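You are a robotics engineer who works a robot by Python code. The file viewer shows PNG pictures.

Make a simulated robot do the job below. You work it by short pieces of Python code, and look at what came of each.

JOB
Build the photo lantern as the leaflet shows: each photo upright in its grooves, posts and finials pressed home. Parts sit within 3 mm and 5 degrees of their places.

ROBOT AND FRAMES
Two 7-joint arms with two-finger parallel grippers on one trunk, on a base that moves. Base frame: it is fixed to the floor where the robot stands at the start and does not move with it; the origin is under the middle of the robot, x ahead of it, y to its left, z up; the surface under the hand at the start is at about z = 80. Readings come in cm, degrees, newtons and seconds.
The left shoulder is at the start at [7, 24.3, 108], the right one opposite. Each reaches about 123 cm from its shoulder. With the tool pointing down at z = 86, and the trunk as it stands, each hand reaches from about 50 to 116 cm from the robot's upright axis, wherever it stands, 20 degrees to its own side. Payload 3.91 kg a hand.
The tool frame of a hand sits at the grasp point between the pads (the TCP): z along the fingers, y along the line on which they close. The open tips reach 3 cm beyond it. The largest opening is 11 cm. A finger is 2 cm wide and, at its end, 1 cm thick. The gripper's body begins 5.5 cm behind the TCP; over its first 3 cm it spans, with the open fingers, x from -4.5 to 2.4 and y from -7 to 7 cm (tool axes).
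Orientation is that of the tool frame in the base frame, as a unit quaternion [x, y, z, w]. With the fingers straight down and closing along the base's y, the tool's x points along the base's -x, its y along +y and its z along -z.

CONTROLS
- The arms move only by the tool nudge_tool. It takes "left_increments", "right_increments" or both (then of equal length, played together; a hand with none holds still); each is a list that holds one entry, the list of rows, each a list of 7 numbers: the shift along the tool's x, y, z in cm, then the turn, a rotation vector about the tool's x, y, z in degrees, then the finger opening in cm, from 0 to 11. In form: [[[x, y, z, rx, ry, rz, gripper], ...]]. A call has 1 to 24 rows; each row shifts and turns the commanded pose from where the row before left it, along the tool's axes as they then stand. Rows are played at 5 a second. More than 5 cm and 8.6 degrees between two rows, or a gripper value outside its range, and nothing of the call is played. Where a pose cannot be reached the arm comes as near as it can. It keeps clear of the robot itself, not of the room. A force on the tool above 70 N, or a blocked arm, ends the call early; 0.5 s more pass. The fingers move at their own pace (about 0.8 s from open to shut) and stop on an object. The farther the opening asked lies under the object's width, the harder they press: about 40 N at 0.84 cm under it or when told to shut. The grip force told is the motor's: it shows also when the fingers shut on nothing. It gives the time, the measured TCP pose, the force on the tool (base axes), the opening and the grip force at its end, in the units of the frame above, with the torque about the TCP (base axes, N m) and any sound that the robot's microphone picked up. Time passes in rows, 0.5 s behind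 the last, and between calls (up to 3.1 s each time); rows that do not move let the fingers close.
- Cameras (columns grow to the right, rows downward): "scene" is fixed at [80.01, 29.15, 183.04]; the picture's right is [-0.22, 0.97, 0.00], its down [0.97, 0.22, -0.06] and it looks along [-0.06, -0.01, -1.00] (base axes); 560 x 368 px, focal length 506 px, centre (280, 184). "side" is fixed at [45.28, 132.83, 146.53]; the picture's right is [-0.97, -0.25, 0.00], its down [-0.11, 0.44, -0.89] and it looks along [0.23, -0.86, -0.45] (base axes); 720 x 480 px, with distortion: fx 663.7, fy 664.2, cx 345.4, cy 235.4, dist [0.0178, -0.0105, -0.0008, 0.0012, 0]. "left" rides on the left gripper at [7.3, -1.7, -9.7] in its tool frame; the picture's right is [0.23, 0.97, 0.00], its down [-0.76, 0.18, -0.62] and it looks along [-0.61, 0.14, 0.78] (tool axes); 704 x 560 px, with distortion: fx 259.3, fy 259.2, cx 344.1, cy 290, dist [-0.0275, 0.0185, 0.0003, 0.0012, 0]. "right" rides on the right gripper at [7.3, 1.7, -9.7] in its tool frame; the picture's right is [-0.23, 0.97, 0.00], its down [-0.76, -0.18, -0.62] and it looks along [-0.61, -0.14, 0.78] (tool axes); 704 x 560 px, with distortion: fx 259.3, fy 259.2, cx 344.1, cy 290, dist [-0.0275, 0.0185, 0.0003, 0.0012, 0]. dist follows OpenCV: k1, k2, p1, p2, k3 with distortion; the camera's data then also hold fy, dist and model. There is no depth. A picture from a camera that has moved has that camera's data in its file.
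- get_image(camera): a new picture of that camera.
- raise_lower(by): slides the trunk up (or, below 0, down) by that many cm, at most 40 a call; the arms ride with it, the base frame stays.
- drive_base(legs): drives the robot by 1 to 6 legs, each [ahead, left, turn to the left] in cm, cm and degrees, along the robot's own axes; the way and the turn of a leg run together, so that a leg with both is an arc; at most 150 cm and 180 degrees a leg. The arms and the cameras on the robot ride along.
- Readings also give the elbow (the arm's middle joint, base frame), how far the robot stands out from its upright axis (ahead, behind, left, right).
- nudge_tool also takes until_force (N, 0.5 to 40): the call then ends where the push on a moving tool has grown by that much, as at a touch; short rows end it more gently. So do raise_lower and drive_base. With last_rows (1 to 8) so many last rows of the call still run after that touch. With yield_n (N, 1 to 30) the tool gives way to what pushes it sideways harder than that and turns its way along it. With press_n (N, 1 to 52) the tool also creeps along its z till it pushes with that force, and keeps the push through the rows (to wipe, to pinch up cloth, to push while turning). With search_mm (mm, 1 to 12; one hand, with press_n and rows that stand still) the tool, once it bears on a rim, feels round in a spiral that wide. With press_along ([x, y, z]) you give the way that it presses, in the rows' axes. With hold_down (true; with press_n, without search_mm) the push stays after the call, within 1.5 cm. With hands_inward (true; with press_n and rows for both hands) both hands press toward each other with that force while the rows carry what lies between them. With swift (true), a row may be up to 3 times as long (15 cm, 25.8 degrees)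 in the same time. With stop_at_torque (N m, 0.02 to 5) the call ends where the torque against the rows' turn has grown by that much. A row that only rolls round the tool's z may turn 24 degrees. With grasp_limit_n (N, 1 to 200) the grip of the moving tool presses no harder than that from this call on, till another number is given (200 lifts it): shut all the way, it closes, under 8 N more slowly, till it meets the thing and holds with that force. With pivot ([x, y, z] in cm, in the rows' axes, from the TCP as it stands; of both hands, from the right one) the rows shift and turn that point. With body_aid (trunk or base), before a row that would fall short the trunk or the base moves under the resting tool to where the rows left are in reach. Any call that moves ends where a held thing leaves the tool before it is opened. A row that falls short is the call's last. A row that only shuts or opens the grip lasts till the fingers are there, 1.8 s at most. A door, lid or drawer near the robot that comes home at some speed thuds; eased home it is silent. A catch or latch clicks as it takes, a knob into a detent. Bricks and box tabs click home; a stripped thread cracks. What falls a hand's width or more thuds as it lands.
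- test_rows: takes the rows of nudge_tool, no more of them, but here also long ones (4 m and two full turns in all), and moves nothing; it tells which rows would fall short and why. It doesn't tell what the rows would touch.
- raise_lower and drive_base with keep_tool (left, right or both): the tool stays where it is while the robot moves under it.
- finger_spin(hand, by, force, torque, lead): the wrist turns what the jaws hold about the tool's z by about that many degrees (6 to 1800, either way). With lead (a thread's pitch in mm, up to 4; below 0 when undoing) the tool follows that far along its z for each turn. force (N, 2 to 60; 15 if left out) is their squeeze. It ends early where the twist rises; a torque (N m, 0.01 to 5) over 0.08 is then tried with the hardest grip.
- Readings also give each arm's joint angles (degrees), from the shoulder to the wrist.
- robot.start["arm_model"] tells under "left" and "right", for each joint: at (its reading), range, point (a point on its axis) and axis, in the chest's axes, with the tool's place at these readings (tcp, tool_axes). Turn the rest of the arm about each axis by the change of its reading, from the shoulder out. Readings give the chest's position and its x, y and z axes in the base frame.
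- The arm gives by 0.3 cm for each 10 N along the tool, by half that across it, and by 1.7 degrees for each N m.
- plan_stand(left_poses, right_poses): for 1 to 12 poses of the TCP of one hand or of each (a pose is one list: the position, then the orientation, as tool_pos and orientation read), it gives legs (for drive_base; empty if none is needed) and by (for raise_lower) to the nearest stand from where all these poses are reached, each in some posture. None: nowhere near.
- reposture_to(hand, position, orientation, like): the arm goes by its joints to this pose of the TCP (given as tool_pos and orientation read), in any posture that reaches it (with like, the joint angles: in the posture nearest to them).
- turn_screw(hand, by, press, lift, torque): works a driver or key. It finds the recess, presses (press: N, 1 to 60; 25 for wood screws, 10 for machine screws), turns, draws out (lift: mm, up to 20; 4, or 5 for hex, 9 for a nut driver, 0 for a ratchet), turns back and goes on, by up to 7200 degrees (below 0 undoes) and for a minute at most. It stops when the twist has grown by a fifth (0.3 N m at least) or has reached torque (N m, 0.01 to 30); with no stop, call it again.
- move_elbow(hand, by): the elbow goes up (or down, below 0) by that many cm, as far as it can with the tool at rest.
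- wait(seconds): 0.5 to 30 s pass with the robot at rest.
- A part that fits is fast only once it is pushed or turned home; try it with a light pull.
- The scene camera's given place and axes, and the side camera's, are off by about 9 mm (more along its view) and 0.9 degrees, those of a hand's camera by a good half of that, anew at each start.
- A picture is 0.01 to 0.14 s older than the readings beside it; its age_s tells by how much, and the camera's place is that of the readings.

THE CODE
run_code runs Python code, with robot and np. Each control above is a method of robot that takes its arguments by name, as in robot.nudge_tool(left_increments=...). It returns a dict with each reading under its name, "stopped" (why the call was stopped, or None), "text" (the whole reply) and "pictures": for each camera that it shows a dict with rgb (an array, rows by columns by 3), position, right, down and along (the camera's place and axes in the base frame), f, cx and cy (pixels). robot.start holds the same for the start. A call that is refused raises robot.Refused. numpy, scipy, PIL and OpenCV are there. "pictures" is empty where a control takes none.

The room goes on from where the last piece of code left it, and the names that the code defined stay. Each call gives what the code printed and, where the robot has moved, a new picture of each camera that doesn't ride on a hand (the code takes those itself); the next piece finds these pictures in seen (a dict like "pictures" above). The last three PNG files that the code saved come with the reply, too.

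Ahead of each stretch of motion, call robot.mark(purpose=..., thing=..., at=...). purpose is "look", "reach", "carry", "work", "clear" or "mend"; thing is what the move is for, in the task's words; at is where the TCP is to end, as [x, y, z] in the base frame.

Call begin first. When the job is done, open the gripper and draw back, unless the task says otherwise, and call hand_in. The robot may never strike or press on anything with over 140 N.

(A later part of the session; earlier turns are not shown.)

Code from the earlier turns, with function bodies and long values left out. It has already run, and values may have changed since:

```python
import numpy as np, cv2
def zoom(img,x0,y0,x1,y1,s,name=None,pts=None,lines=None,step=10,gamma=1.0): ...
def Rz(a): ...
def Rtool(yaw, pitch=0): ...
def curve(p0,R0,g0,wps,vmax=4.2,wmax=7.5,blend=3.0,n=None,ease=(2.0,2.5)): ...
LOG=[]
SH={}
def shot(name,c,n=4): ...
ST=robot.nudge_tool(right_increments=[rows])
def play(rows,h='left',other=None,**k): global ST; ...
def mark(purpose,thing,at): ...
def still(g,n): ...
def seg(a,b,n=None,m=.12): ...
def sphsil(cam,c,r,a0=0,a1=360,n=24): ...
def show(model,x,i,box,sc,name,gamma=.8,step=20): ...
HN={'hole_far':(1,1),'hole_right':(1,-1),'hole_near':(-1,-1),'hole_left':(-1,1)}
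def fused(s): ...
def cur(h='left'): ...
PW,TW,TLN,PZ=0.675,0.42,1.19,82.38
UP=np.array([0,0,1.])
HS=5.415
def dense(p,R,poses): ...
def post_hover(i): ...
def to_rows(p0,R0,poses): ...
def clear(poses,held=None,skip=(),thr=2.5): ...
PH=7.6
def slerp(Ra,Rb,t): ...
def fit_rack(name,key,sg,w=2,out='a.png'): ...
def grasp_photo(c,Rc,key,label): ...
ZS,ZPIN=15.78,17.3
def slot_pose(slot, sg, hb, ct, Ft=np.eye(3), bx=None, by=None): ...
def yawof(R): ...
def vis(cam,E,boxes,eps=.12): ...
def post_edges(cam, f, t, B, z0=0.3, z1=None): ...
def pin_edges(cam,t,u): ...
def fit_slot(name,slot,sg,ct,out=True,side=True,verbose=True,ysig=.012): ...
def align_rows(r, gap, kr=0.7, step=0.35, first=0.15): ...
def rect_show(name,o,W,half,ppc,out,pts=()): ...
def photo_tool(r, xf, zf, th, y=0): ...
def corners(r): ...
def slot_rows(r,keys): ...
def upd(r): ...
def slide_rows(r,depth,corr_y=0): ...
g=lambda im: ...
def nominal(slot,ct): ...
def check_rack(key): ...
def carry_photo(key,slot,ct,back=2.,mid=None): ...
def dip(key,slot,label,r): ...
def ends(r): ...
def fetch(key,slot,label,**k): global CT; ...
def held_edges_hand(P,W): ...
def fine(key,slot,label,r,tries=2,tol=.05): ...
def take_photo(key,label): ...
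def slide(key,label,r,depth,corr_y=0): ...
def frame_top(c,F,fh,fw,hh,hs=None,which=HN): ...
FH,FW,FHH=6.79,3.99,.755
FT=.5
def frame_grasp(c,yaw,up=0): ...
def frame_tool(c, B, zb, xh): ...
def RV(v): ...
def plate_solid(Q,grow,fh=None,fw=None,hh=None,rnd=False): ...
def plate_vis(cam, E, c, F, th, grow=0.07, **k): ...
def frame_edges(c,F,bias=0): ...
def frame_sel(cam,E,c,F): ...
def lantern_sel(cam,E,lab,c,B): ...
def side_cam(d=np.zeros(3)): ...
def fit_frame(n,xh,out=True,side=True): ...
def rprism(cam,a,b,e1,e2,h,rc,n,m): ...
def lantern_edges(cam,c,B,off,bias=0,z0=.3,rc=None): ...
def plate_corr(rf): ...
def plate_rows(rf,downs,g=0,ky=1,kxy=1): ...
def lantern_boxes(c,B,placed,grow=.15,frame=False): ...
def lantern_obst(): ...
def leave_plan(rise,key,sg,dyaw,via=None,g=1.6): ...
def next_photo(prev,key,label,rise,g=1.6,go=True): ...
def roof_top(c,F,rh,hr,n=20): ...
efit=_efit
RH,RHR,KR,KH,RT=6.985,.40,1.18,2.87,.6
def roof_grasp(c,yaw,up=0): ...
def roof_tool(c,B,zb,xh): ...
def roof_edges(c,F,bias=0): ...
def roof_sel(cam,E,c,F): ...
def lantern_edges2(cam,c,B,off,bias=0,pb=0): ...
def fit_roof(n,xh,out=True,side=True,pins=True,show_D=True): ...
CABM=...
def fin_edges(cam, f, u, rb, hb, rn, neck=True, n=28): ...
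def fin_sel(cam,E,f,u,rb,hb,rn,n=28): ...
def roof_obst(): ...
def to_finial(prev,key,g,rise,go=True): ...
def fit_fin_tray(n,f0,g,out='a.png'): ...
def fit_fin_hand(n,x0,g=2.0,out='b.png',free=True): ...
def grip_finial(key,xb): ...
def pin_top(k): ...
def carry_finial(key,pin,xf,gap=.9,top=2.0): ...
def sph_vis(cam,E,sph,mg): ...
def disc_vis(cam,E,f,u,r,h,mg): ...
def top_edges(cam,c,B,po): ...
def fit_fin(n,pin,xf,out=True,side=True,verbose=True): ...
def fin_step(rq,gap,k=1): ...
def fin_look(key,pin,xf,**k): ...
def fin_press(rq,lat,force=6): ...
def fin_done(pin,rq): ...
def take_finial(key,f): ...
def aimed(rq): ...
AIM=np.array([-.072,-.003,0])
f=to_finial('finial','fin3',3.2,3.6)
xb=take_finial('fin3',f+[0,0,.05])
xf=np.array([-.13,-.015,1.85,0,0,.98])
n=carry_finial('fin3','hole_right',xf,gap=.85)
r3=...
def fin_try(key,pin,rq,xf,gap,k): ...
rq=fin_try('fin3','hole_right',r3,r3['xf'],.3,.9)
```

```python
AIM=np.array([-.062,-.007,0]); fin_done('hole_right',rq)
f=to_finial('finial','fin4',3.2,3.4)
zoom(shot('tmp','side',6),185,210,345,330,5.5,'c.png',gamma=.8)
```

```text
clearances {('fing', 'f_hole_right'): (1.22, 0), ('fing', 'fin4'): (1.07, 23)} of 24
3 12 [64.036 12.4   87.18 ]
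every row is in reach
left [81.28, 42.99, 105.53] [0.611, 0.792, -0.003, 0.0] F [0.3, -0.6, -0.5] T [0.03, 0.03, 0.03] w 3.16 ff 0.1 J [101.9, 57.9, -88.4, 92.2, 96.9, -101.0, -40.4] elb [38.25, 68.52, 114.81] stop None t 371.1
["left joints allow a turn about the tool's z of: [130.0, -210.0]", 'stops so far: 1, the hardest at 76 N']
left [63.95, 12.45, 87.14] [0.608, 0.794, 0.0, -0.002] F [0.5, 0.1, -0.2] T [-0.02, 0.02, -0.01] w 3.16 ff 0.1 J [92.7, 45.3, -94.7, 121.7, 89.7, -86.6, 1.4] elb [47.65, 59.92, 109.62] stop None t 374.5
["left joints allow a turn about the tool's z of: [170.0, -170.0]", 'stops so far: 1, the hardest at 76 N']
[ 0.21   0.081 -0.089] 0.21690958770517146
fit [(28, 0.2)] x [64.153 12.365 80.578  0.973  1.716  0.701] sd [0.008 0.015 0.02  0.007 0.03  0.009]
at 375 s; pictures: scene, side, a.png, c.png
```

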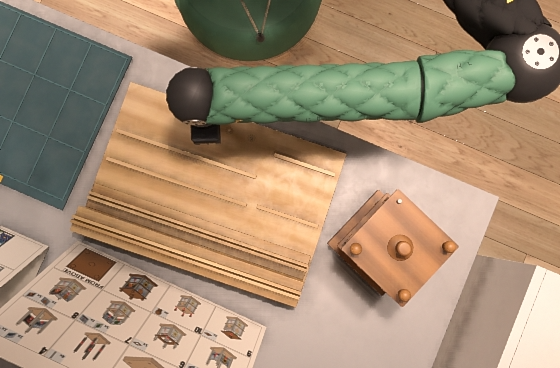

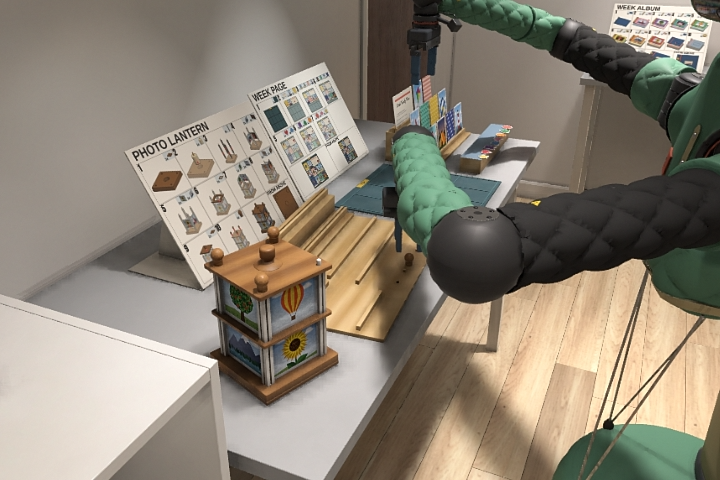

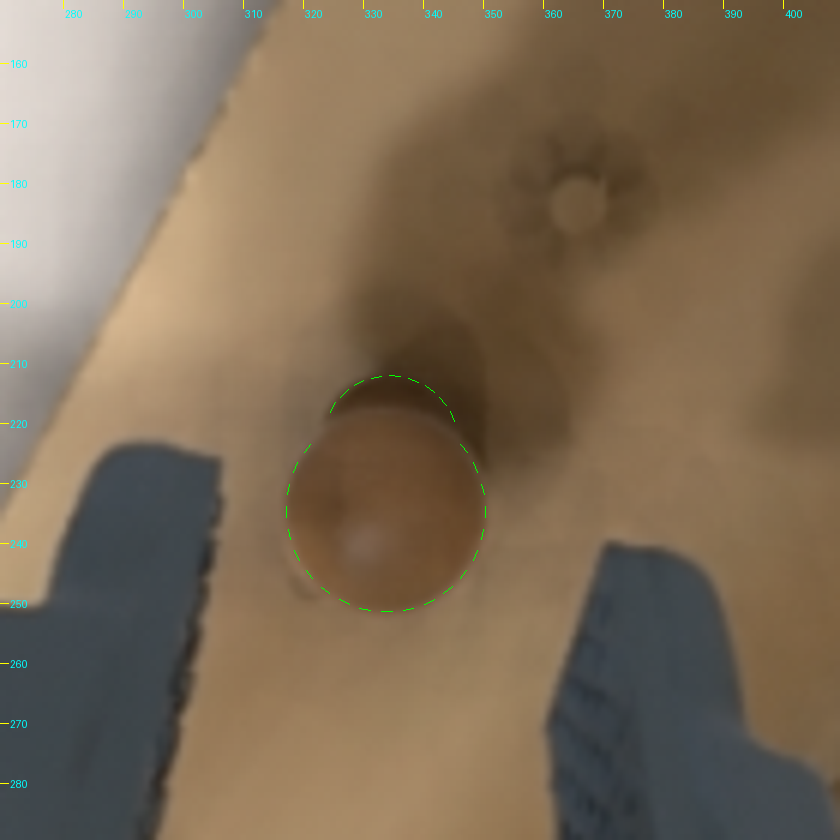

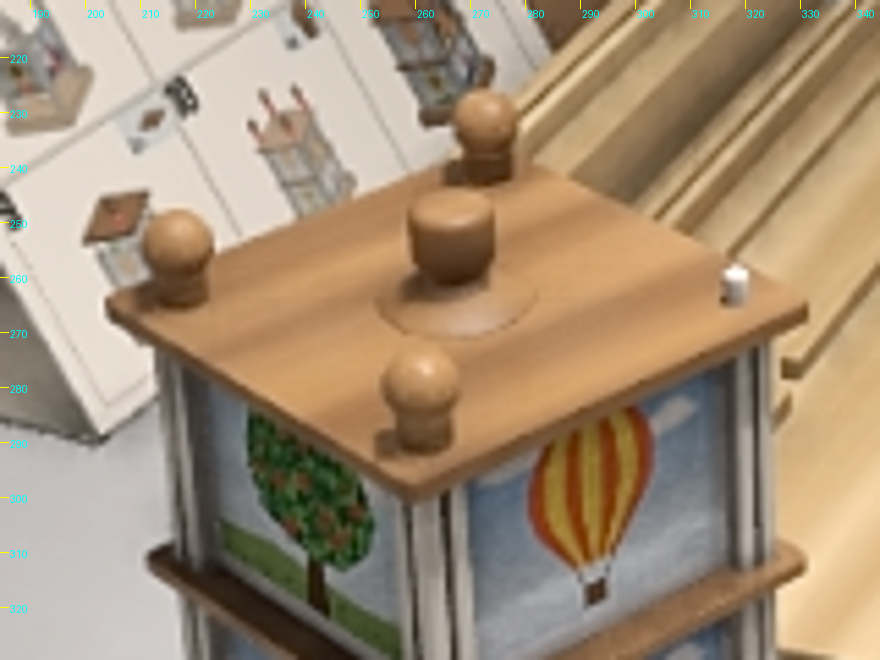

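```python
xb=take_finial('fin4',f+[0,0,.05])
if xb is not None and abs(xb[1])<.35 and abs(xb[0])<.4: xf=grip_finial('fin4',xb)
print([(k,np.round(fused(SH[k])[0][2],2)) for k in SH if k.startswith('fin4') and k.endswith(('_down','_grip'))])
```

```text
left [63.86, 12.23, 84.19] [0.608, 0.794, 0.0, -0.002] F [0.4, -0.5, 0.2] T [-0.02, 0.01, -0.02] w 3.16 ff 0.2 J [90.6, 45.0, -95.7, 121.5, 87.2, -85.3, 1.7] elb [48.2, 59.77, 108.0] stop None t 376.1
["left joints allow a turn about the tool's z of: [170.0, -170.0]", 'stops so far: 1, the hardest at 76 N']
fit [(26, 0.18)] x [ 0.09   0.005  1.836  0.    -0.     0.972] sd [0.016 0.006 0.02  0.01  0.01  0.005]
ball in tool [0.09  0.005 1.836]
left [63.86, 12.21, 84.21] [0.607, 0.794, 0.003, 0.0] F [-0.4, 0.5, -0.2] T [0.02, 0.0, -0.01] w 1.92 ff 22.0 J [90.6, 44.9, -95.7, 121.6, 86.8, -85.4, 1.9] elb [47.84, 59.99, 108.0] stop None t 377.2
["left joints allow a turn about the tool's z of: [170.0, -170.0]", 'stops so far: 1, the hardest at 76 N']
fit [(22, 0.21)] x [0.107 0.023 1.834 0.909 2.308 0.985] sd [0.016 0.008 0.02  0.484 0.925 0.006]
held: ball [0.107 0.023 1.834] lean [0.909 2.308] foot [ 0.177 -0.005  3.582]
[('fin4_down', np.float64(84.21)), ('fin4_grip', np.float64(84.28))]
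at 377 s; pictures: scene, side, a.png, b.png
```

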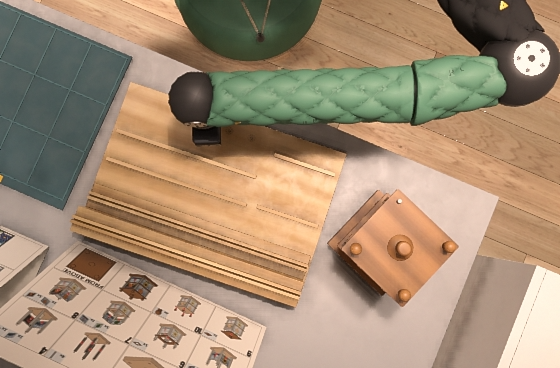

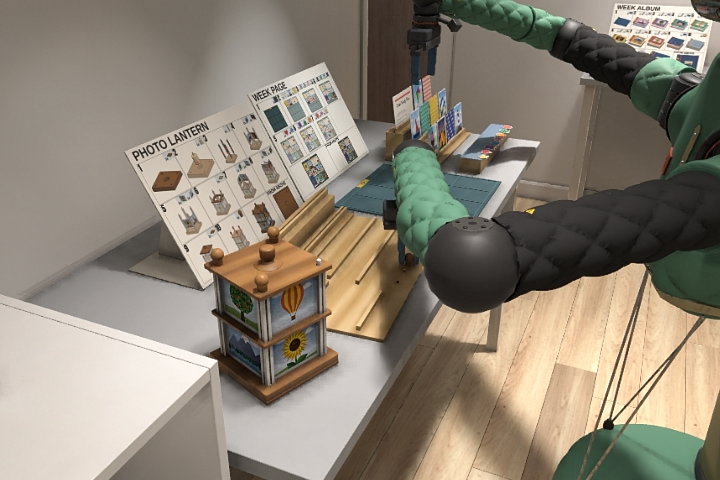

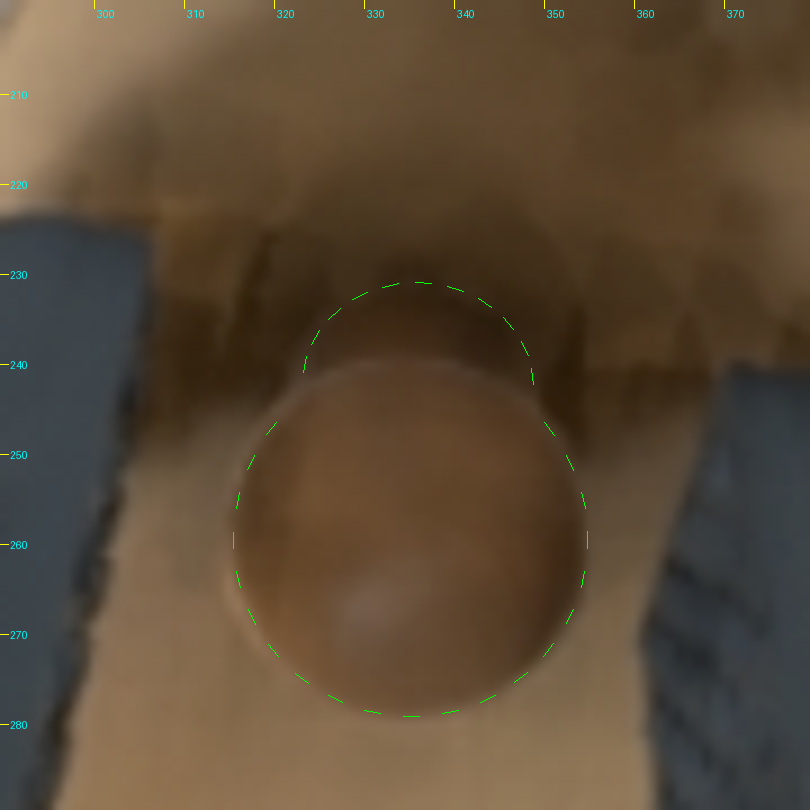

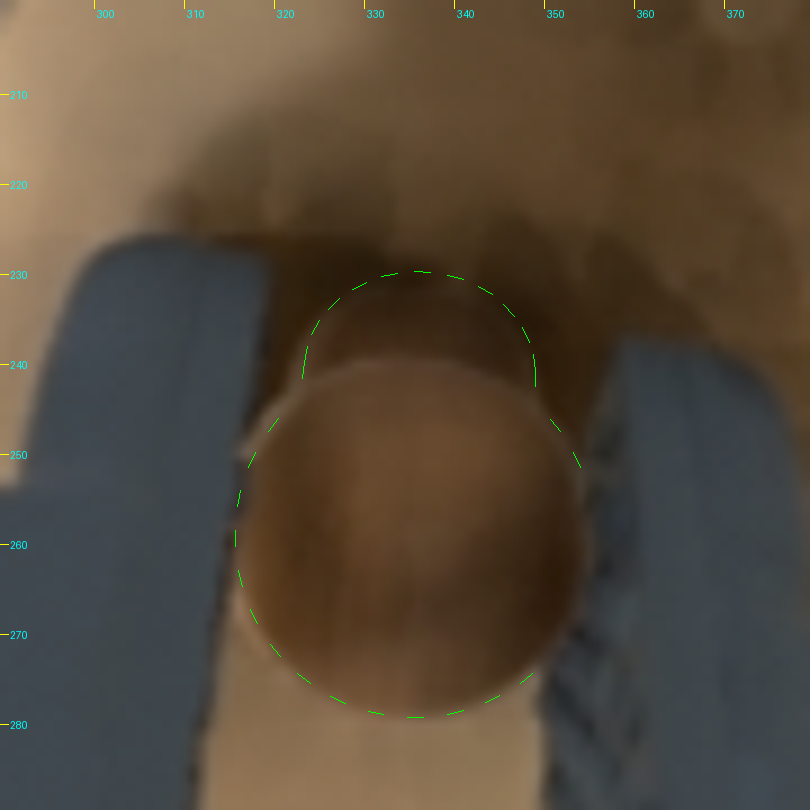

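```python
xf=np.array([.13,-.01,1.78,0,0,.98])
n=carry_finial('fin4','hole_near',xf,gap=.85)
if n:
    fit_fin(n,'hole_near',xf,out=False,side=True,verbose=True)
    r4=fit_fin(n,'hole_near',xf,side=True,mode='z'); print('to go',r4['D']-AIM)
```

```text
clearances {('held', 'hole_near'): (0.75, 27), ('fing', 'hole_near'): (1.28, 27), ('held', 'roof'): (1.77, 27), ('fing', 'roof'): (2.3, 27), ('held', 'ph_front'): (2.45, 27), ('held', 'ph_right'): (2.45, 27)} of 28
15 [ 72.408  48.172 103.86 ]
every row is in reach
left [72.21, 47.97, 103.96] [0.608, 0.794, -0.003, 0.0] F [-0.3, -0.7, 0.4] T [0.0, -0.03, 0.02] w 1.92 ff 22.2 J [101.0, 69.0, -87.6, 103.7, 96.9, -101.0, -39.5] elb [29.5, 73.61, 113.19] stop None t 381.3
["left joints allow a turn about the tool's z of: [130.0, -210.0]", 'stops so far: 1, the hardest at 76 N']
[-0.041 -0.184  0.064] 0.34688614580212307
fit [(122, 0.08), (20, 0.23), (189, 0.12), (29, 0.14)] x [ 79.745  50.079  98.722 -30.868   0.116   0.033  -0.045  -0.074   0.067  -0.02    1.828   0.124   1.848   0.965  -0.086  -0.059   0.178] sd [0.008 0.005 0.011 0.034 0.067 0.051 0.025 0.021 0.032 0.012 0.031 0.566 1.004 0.014 0.039 0.106 0.061]
side True pin - socket (tool) [ 0.097 -0.031  0.704] turn to upright [-0.374 -1.528  0.009]
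fit [(123, 0.08), (20, 0.24), (190, 0.11), (29, 0.14)] x [ 79.742  50.078  98.727 -30.868   0.12    0.048  -0.044  -0.072   0.125  -0.018   1.78    0.33    0.528   0.976  -0.088  -0.054   0.189] sd [0.007 0.005 0.009 0.034 0.066 0.048 0.025 0.02  0.019 0.013 0.002 0.604 0.86  0.013 0.038 0.105 0.06 ]
side True pin - socket (tool) [ 0.08  -0.027  0.744] turn to upright [-0.567 -0.2    0.004]
to go [ 0.142 -0.02   0.744]
at 381 s; pictures: scene, side, a.png, b.png, c.png
```

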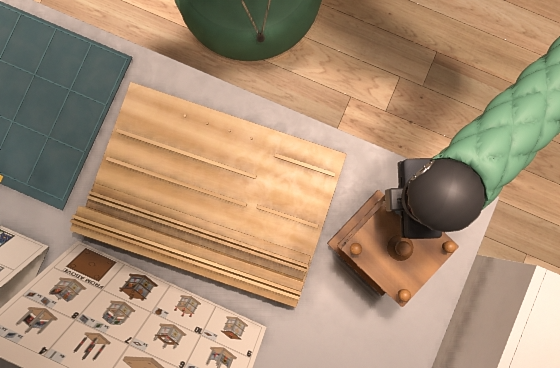

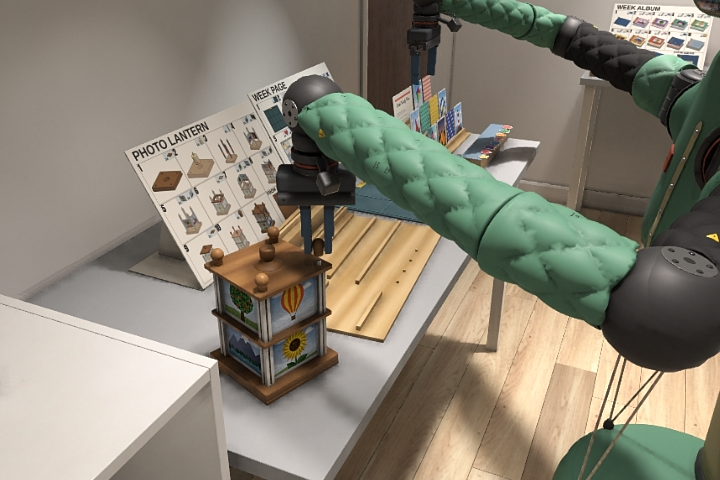

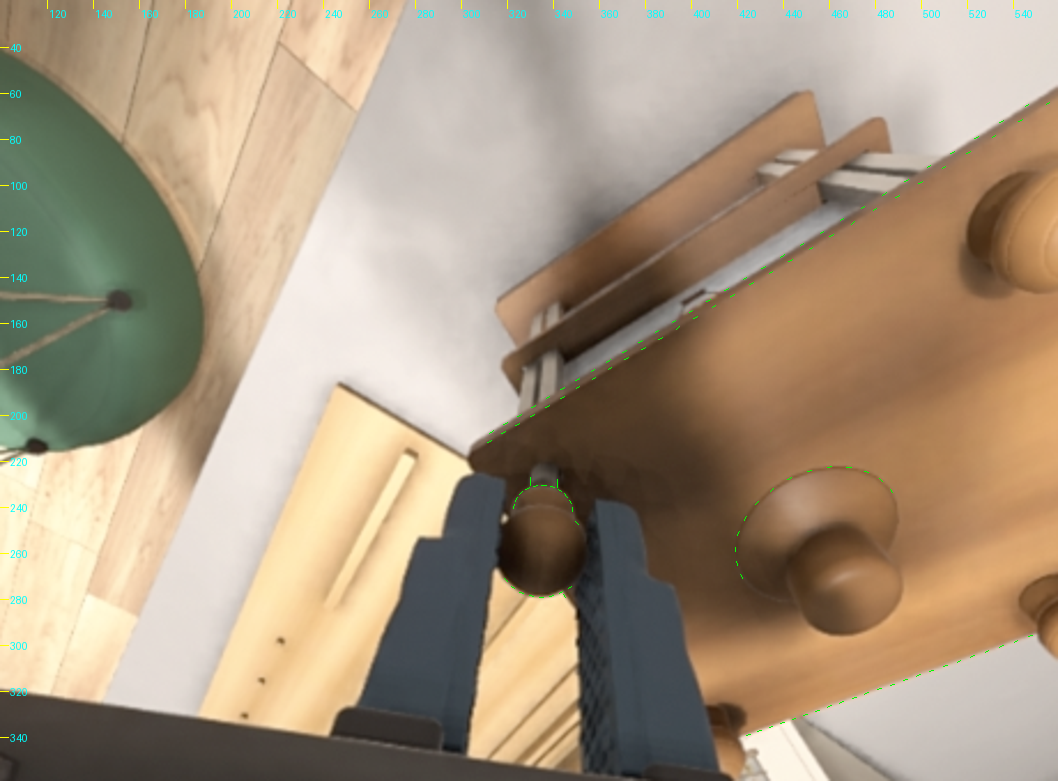

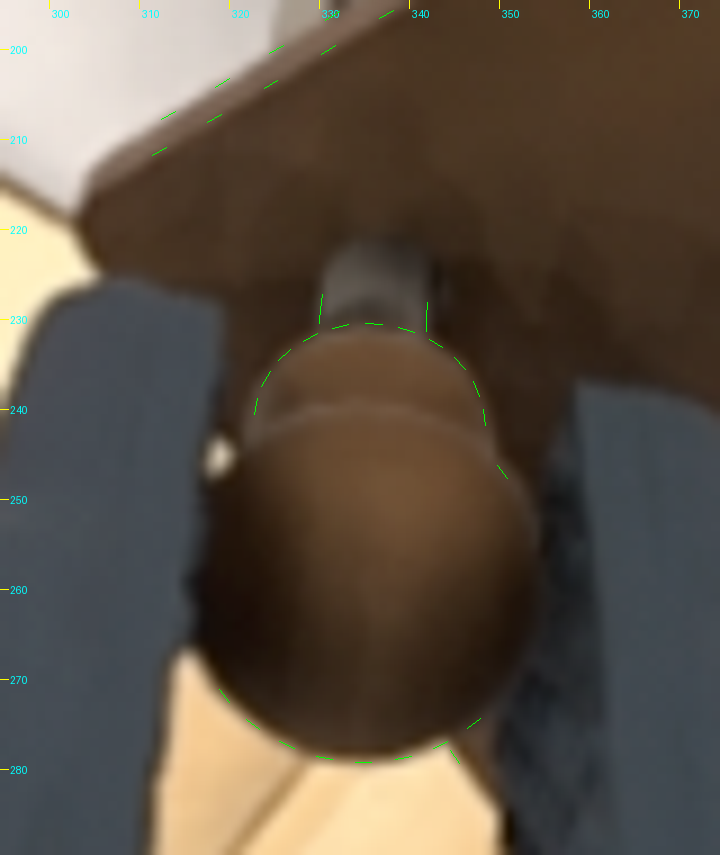

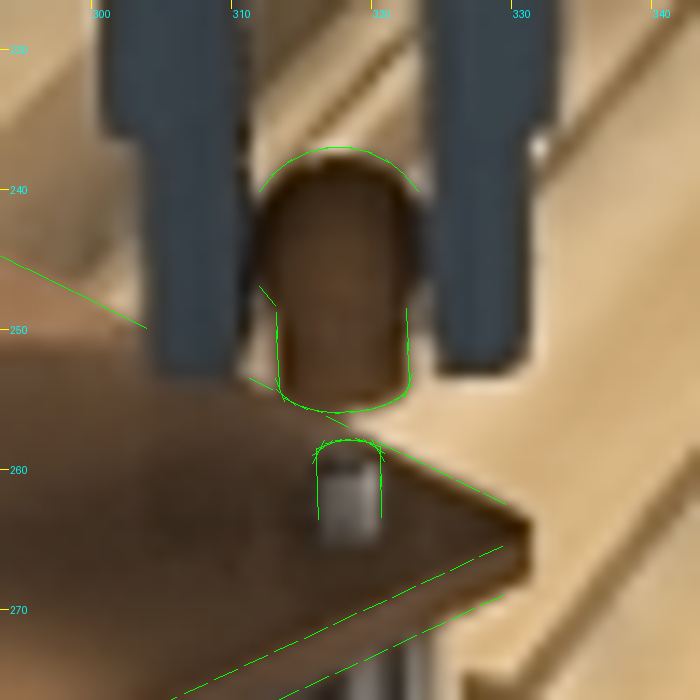

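```python
rq=fin_try('fin4','hole_near',r4,r4['xf'],.3,1.0)
```

```text
left [72.16, 48.35, 103.3] [0.609, 0.794, -0.003, 0.0] F [-0.7, -1.4, 0.4] T [0.01, 0.01, 0.0] w 1.92 ff 22.0 J [100.5, 69.4, -87.6, 103.9, 96.6, -100.6, -39.8] elb [29.29, 73.75, 112.82] stop None t 382.4
["left joints allow a turn about the tool's z of: [130.0, -210.0]", 'stops so far: 1, the hardest at 76 N']
fit [(115, 0.08), (20, 0.28), (174, 0.1), (27, 0.15)] x [ 79.76   50.167  98.522 -30.927   0.108   0.017  -0.034  -0.038   0.125  -0.018   1.78    0.33    0.528   0.976  -0.084   0.054  -0.005] sd [0.006 0.005 0.009 0.034 0.066 0.048 0.031 0.029 0.001 0.001 0.001 0.01  0.01  0.001 0.038 0.104 0.06 ]
side True pin - socket (tool) [-0.166 -0.021  0.235] turn to upright [-0.546 -0.171  0.004]
to go [-0.104 -0.014  0.235]
at 382 s; pictures: scene, side, a.png, b.png, c.png
```

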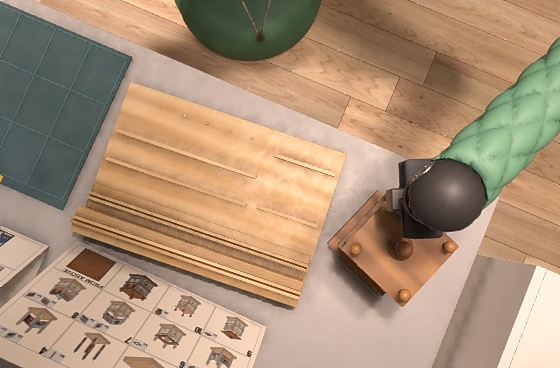

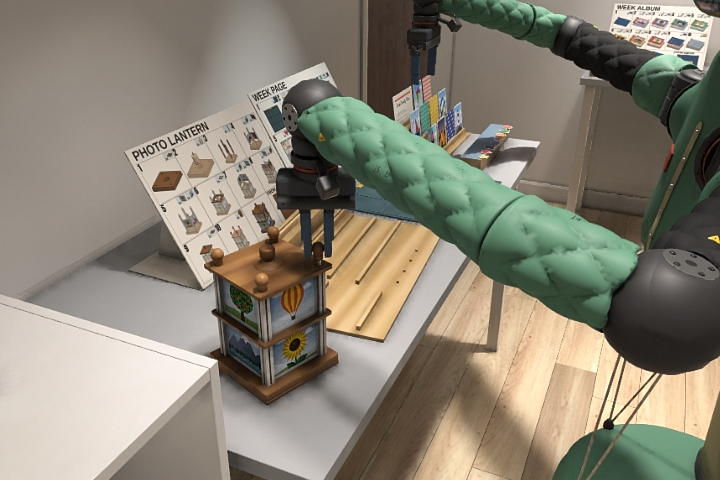

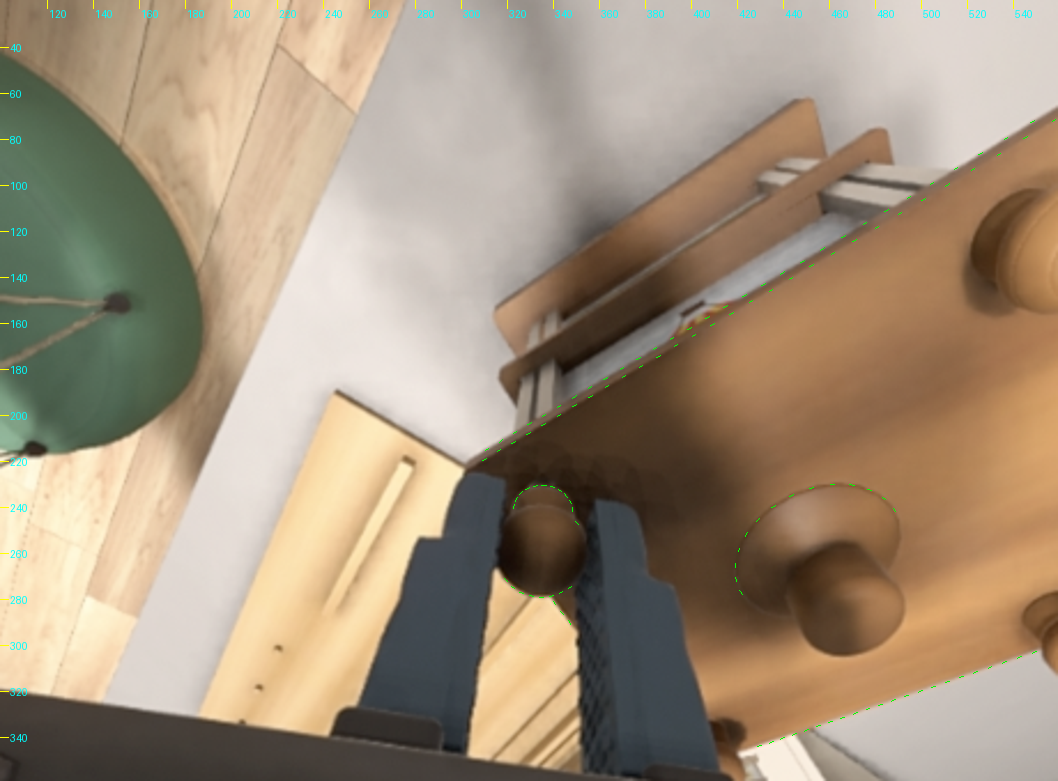

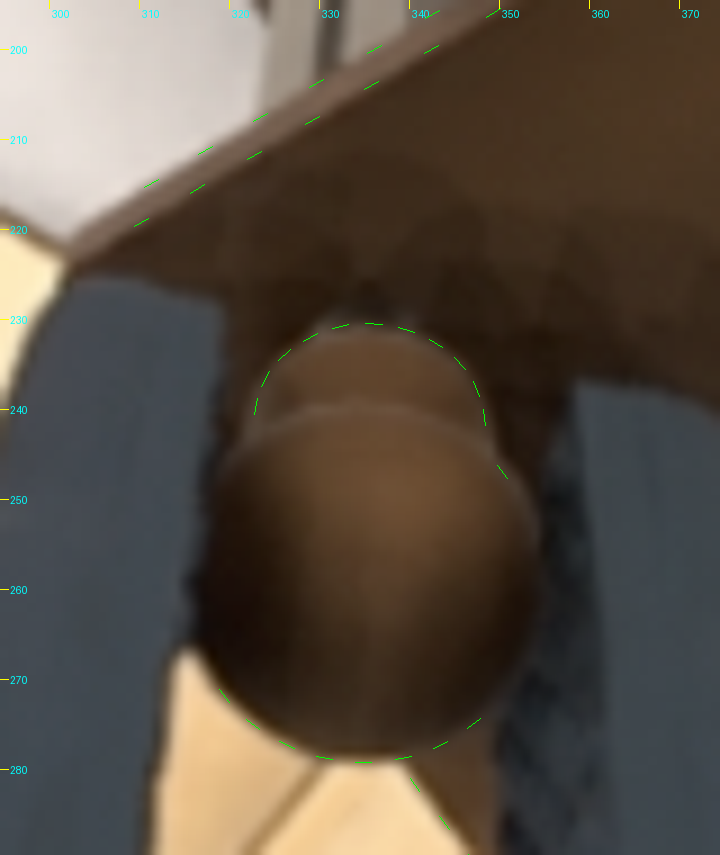

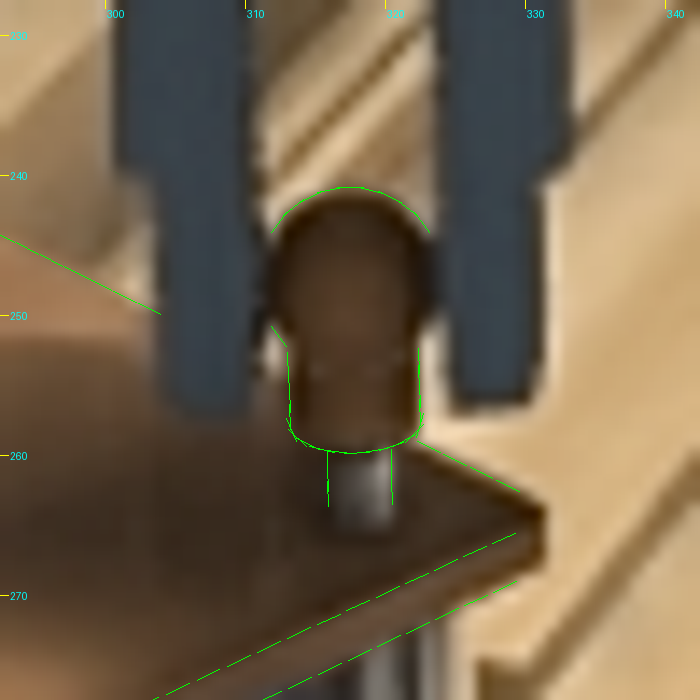

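```python
rq=fin_try('fin4','hole_near',rq,r4['xf'],.22,1.3)
```

```text
left [72.2, 48.17, 103.21] [0.608, 0.794, -0.003, 0.0] F [-0.1, 0.1, -0.4] T [0.01, 0.01, 0.0] w 1.92 ff 22.4 J [100.5, 69.3, -87.6, 103.9, 96.6, -100.5, -39.7] elb [29.41, 73.71, 112.82] stop None t 383.1
["left joints allow a turn about the tool's z of: [130.0, -210.0]", 'stops so far: 1, the hardest at 76 N']
fit [(119, 0.08), (20, 0.26), (175, 0.12), (28, 0.19)] x [ 79.834  50.052  98.519 -30.845   0.104   0.027  -0.035  -0.039   0.125  -0.018   1.78    0.33    0.528   0.976  -0.02   -0.036   0.008] sd [0.006 0.005 0.008 0.034 0.065 0.047 0.031 0.029 0.001 0.001 0.001 0.01  0.01  0.001 0.038 0.102 0.059]
side True pin - socket (tool) [-0.124  0.002  0.201] turn to upright [-0.552 -0.214  0.004]
to go [-0.062  0.009  0.201]
left [72.19, 48.1, 102.14] [0.608, 0.794, -0.002, 0.0] F [0.3, 0.6, 2.4] T [0.02, 0.07, 0.02] w 1.92 ff 21.9 J [99.5, 69.5, -87.5, 104.2, 96.0, -99.8, -39.6] elb [29.14, 73.4, 112.41] stop stopped in row 12 (left hand): the force on the tool changed by as much as was asked; the commanded pose now lies on the row's line, as far along as the tool got t 386.1
["left joints allow a turn about the tool's z of: [130.0, -210.0]", 'heard: snap', 'stops so far: 1, the hardest at 76 N', "stopped in row 12 (left hand): the force on the tool changed by as much as was asked; the commanded pose now lies on the row's line, as far along as the tool got"]
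end - planned [-0.046  0.076  0.079]
fit [(117, 0.08), (20, 0.35), (167, 0.12), (21, 0.25)] x [ 79.825  50.177  98.625 -30.812   0.056   0.004  -0.      0.      0.125  -0.018   1.78    0.33    0.528   0.976  -0.021   0.063   0.087] sd [0.006 0.005 0.008 0.033 0.061 0.046 0.035 0.035 0.001 0.001 0.001 0.01  0.01  0.001 0.04  0.105 0.062]
side True pin - socket (tool) [-0.061  0.092 -0.946] turn to upright [-0.508 -0.274  0.003]
at 386 s; pictures: scene, side, a.png, b.png, c.png
```

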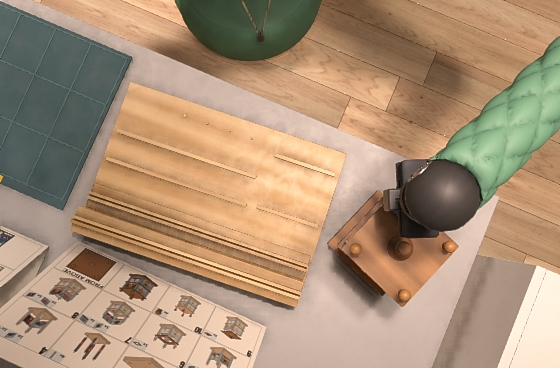

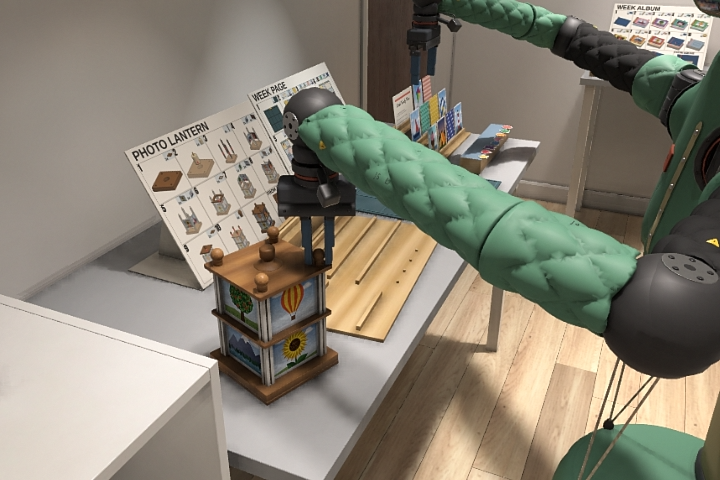

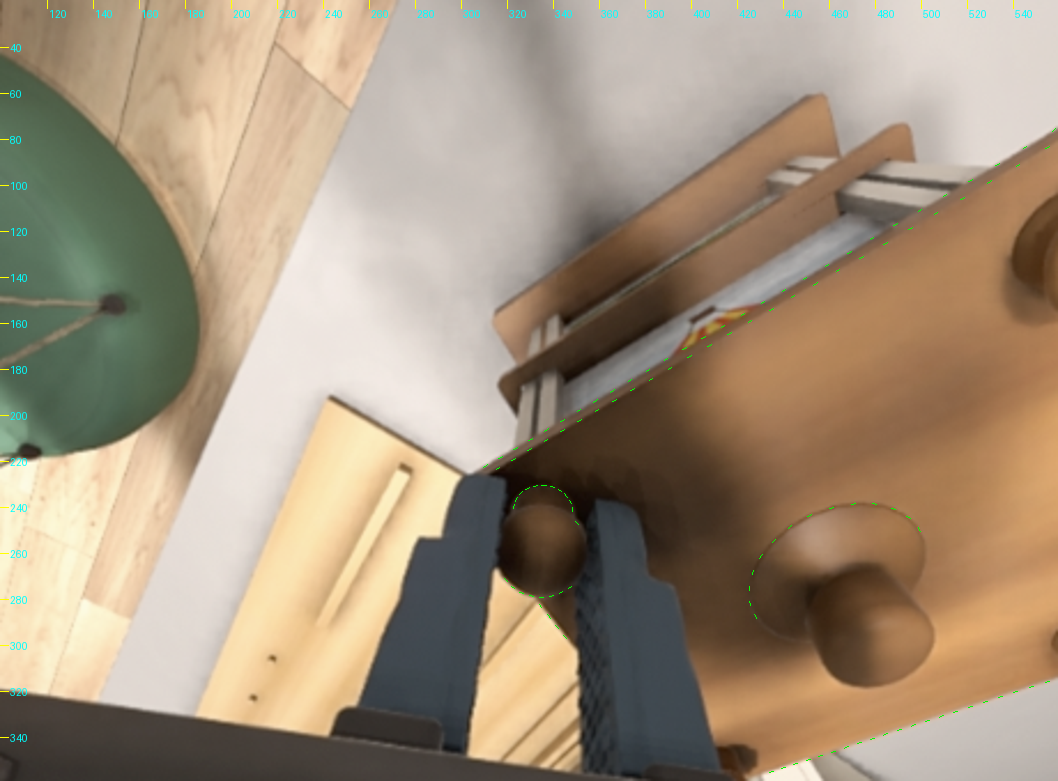

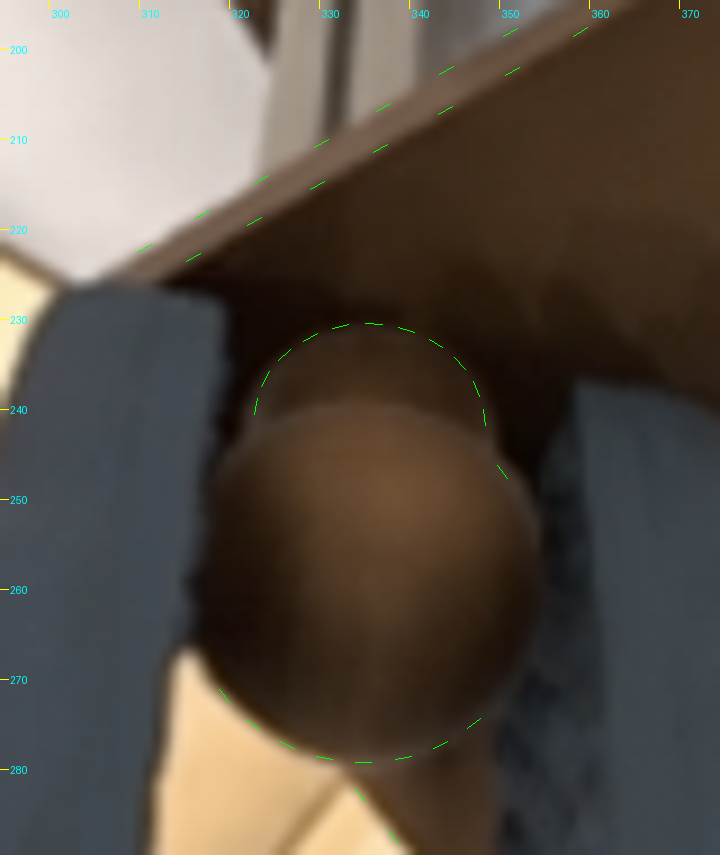

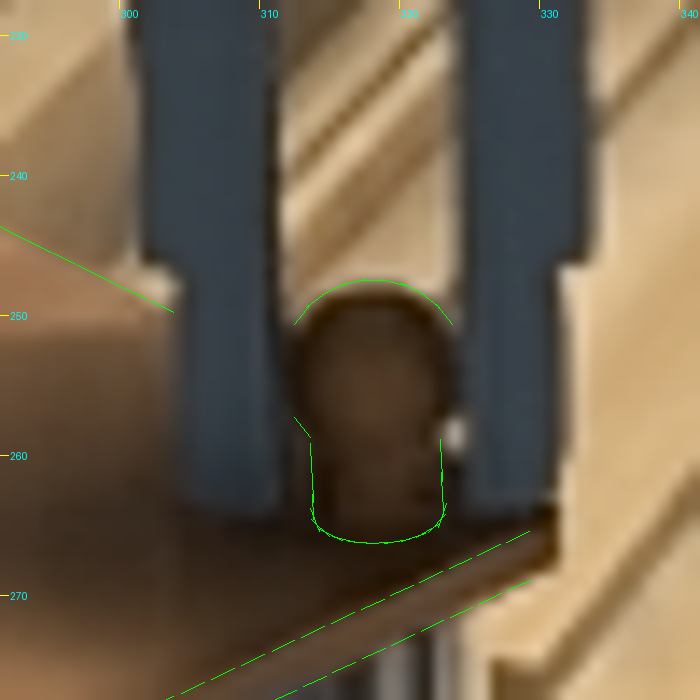

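```python
fin_done('hole_near',rq)
p,R=cur(); p1=p+[0,0,3.8]; qe=np.array([62,31,109.]); Re=Rtool(0,0)
ra=still(3.2,1)+to_rows(p,R,curve(p,R,3.2,[(p1,R,3.2)],ease=(2,1)))
b=curve(p1,R,3.2,[(p1+[-3,-3.5,1.5],slerp(R,Re,.15),4.5),(qe,Re,11)],blend=3,ease=(1.5,3),wmax=8)
best=clear(dense(p1,R,b)); rb=to_rows(p1,R,b); t=robot.test_rows(left_increments=[ra+rb]); print(len(ra+rb),t['text'][:100])
if min(v[0] for v in best.values())>.8 and 'every row is in reach' in t['text']:
    mark('clear','finial',qe); play(ra+rb)
    shot('end','left'); shot('end_sd','side',8); shot('end_sc','scene',8)
    zoom(SH['end_sd'],190,215,350,415,5.5,'a.png',gamma=.8); zoom(SH['end'],380,120,704,400,3.2,'b.png',gamma=.75,step=20); zoom(SH['end_sc'],315,175,475,320,6,'c.png',gamma=.8)
```

```text
clearances {('fing', 'f_hole_near'): (1.81, 0)} of 24
15 every row is in reach
left [61.74, 30.91, 109.08] [0.002, 1.0, -0.001, 0.001] F [0.4, -0.5, -0.6] T [-0.02, 0.01, -0.01] w 10.87 ff 0.0 J [108.0, 63.5, -87.0, 121.1, 106.7, -101.6, 59.3] elb [33.11, 71.07, 117.23] stop None t 390.5
["left joints allow a turn about the tool's z of: [230.0, -110.0]", 'stops so far: 1, the hardest at 76 N']
at 390 s; pictures: scene, side, a.png, b.png, c.png
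```

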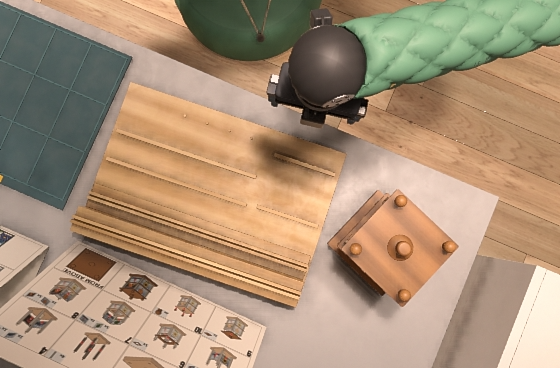

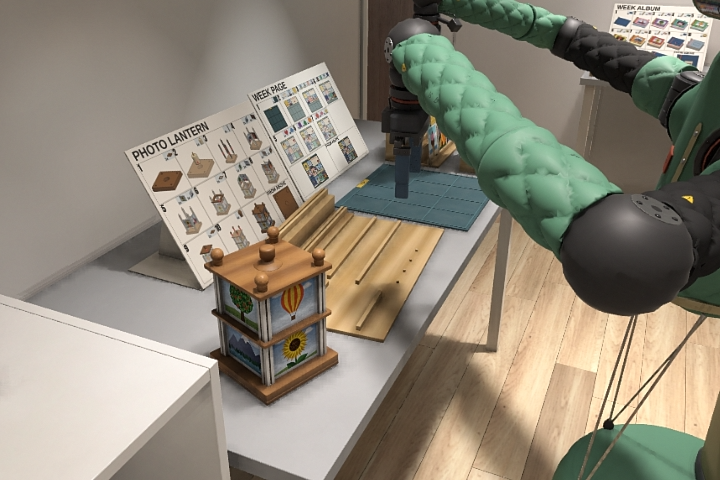

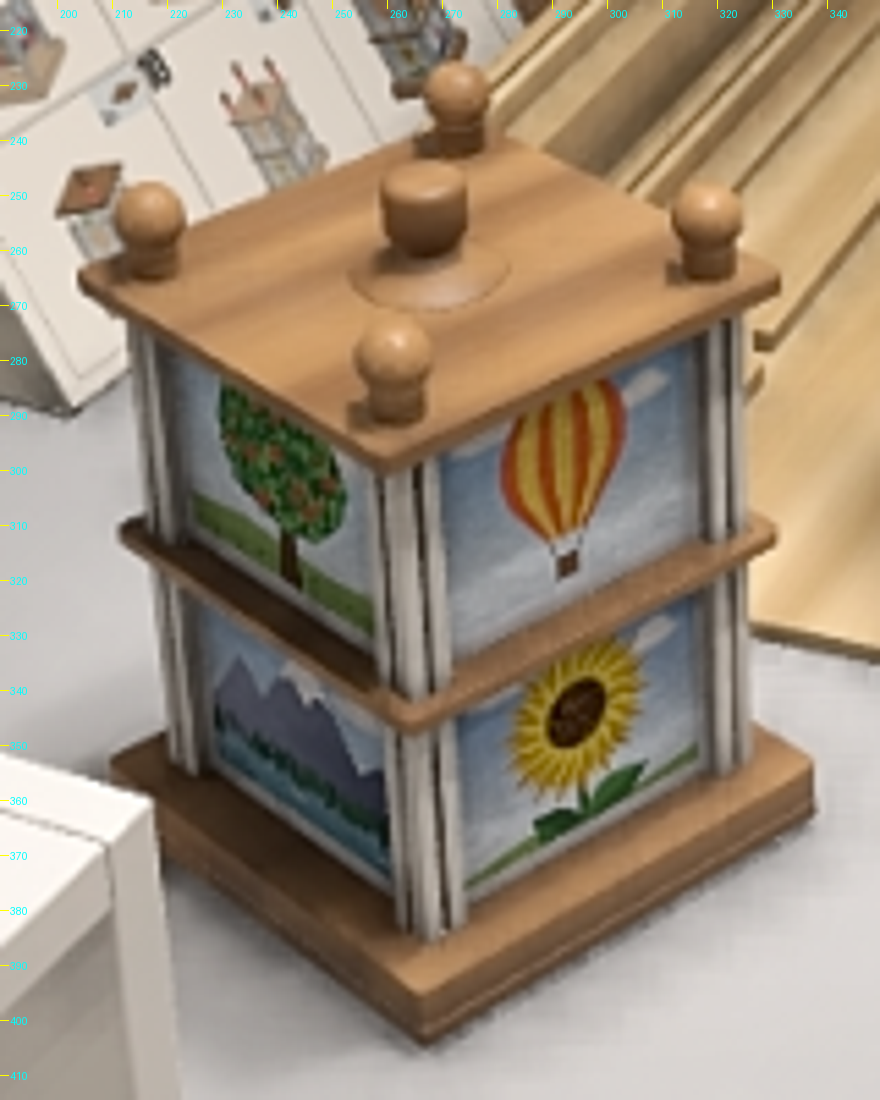

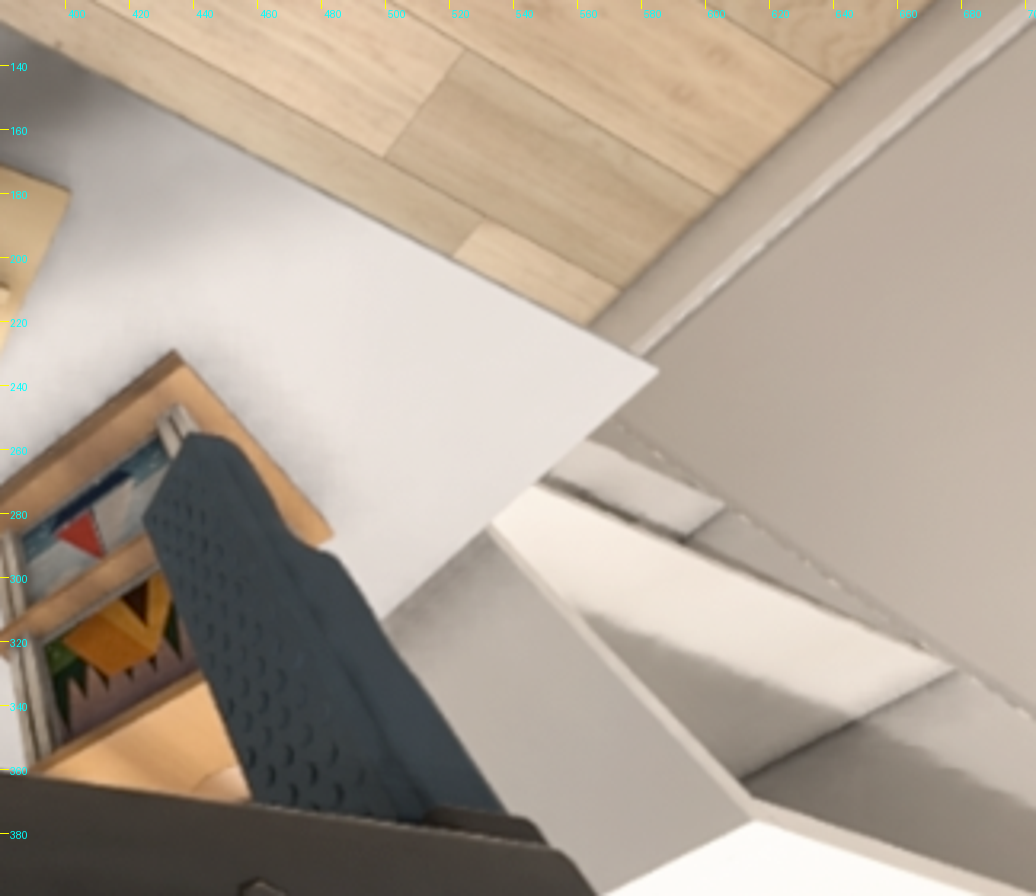

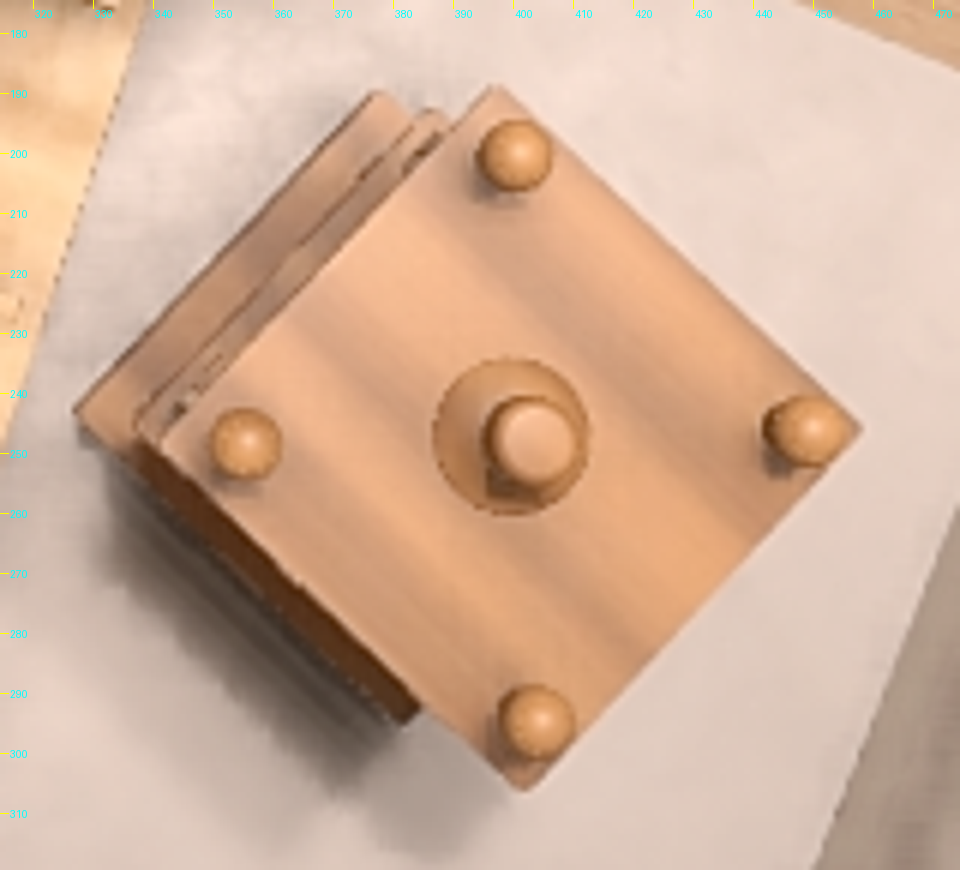

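```python
s=SH['end_sd']; cm=side_cam(np.array([-.03,.1,.08]))
def near_edges(c,B,h,th):
    P=lambda a,b,z:c+B@np.array([a*h,b*h,z])
    return np.vstack([seg(P(1,1,z),P(-1,1,z),16,.12) for z in(0,-th)]+[seg(P(-1,1,z),P(-1,-1,z),16,.12) for z in(0,-th)])
def m(x):
    c=np.r_[x[:2],82.18]; B=Rz(x[2]); F=RV([x[4],x[5],0])@B; G=RV([x[7],x[8],0])@B
    E=[near_edges(c,B,7.47,2)[np.r_[0:16,32:48]],near_edges(c+UP*x[3],F,FH,FT),near_edges(c+UP*x[6],G,RH,RT)]
    E+=[np.vstack(rprism(cm,c+B@np.array([a*HS,b*HS,.5]),c+B@np.array([a*HS,b*HS,5.]),B[:,0],B[:,1],PW,.02,8,.05))[i] for (a,b),i in(((1,1),slice(None)),((-1,-1),slice(None)),((-1,1),slice(None)))]
    E+=[sphsil(cm,c+B@np.array([a*HS-.02,b*HS-.02,x[9+i]]),.97,-20,200,14) for i,(a,b) in enumerate(HN.values())]
    return [(s,cm,np.vstack(E),[CABM])]
x=efit(m,np.r_[79.8,50.2,-30.8,PH+FT,0,0,ZS+RT,0,0,[ZS+RT+1.72]*4],[.3,.3,1,.3,1,1,.3,1,1,.3,.3,.3,.3],rngs=(2.5,1.5,1.2))
print('frame top',x[3],'nominal',PH+FT,'tilt',x[4:6]); print('roof top',x[6],'nominal',ZS+RT,'tilt',x[7:9]); print('ball centres over roof',x[9:]-x[6])
show(m,x,0,(190,215,350,415),5,'a.png')
print(sum('snap' in L['text'] for L in LOG), set(l for L in LOG for l in L['text'].split('\n') if l.startswith(('heard','stops so far'))))
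```

```text
fit [(254, 0.16)] x [ 79.744  50.239 -30.772   8.138   0.377  -0.609  16.45    0.028   0.367  18.143  18.044  18.16   17.978] sd [0.01  0.018 0.073 0.029 0.268 0.152 0.025 0.219 0.131 0.03  0.034 0.03  0.034]
frame top 8.138279030047462 nominal 8.1 tilt [ 0.377 -0.609]
roof top 16.45033236503377 nominal 16.38 tilt [0.028 0.367]
ball centres over roof [1.692 1.594 1.709 1.527]
8 {'heard: snap', 'stops so far: 1, the hardest at 76 N'}
at 390 s; pictures: a.png
```

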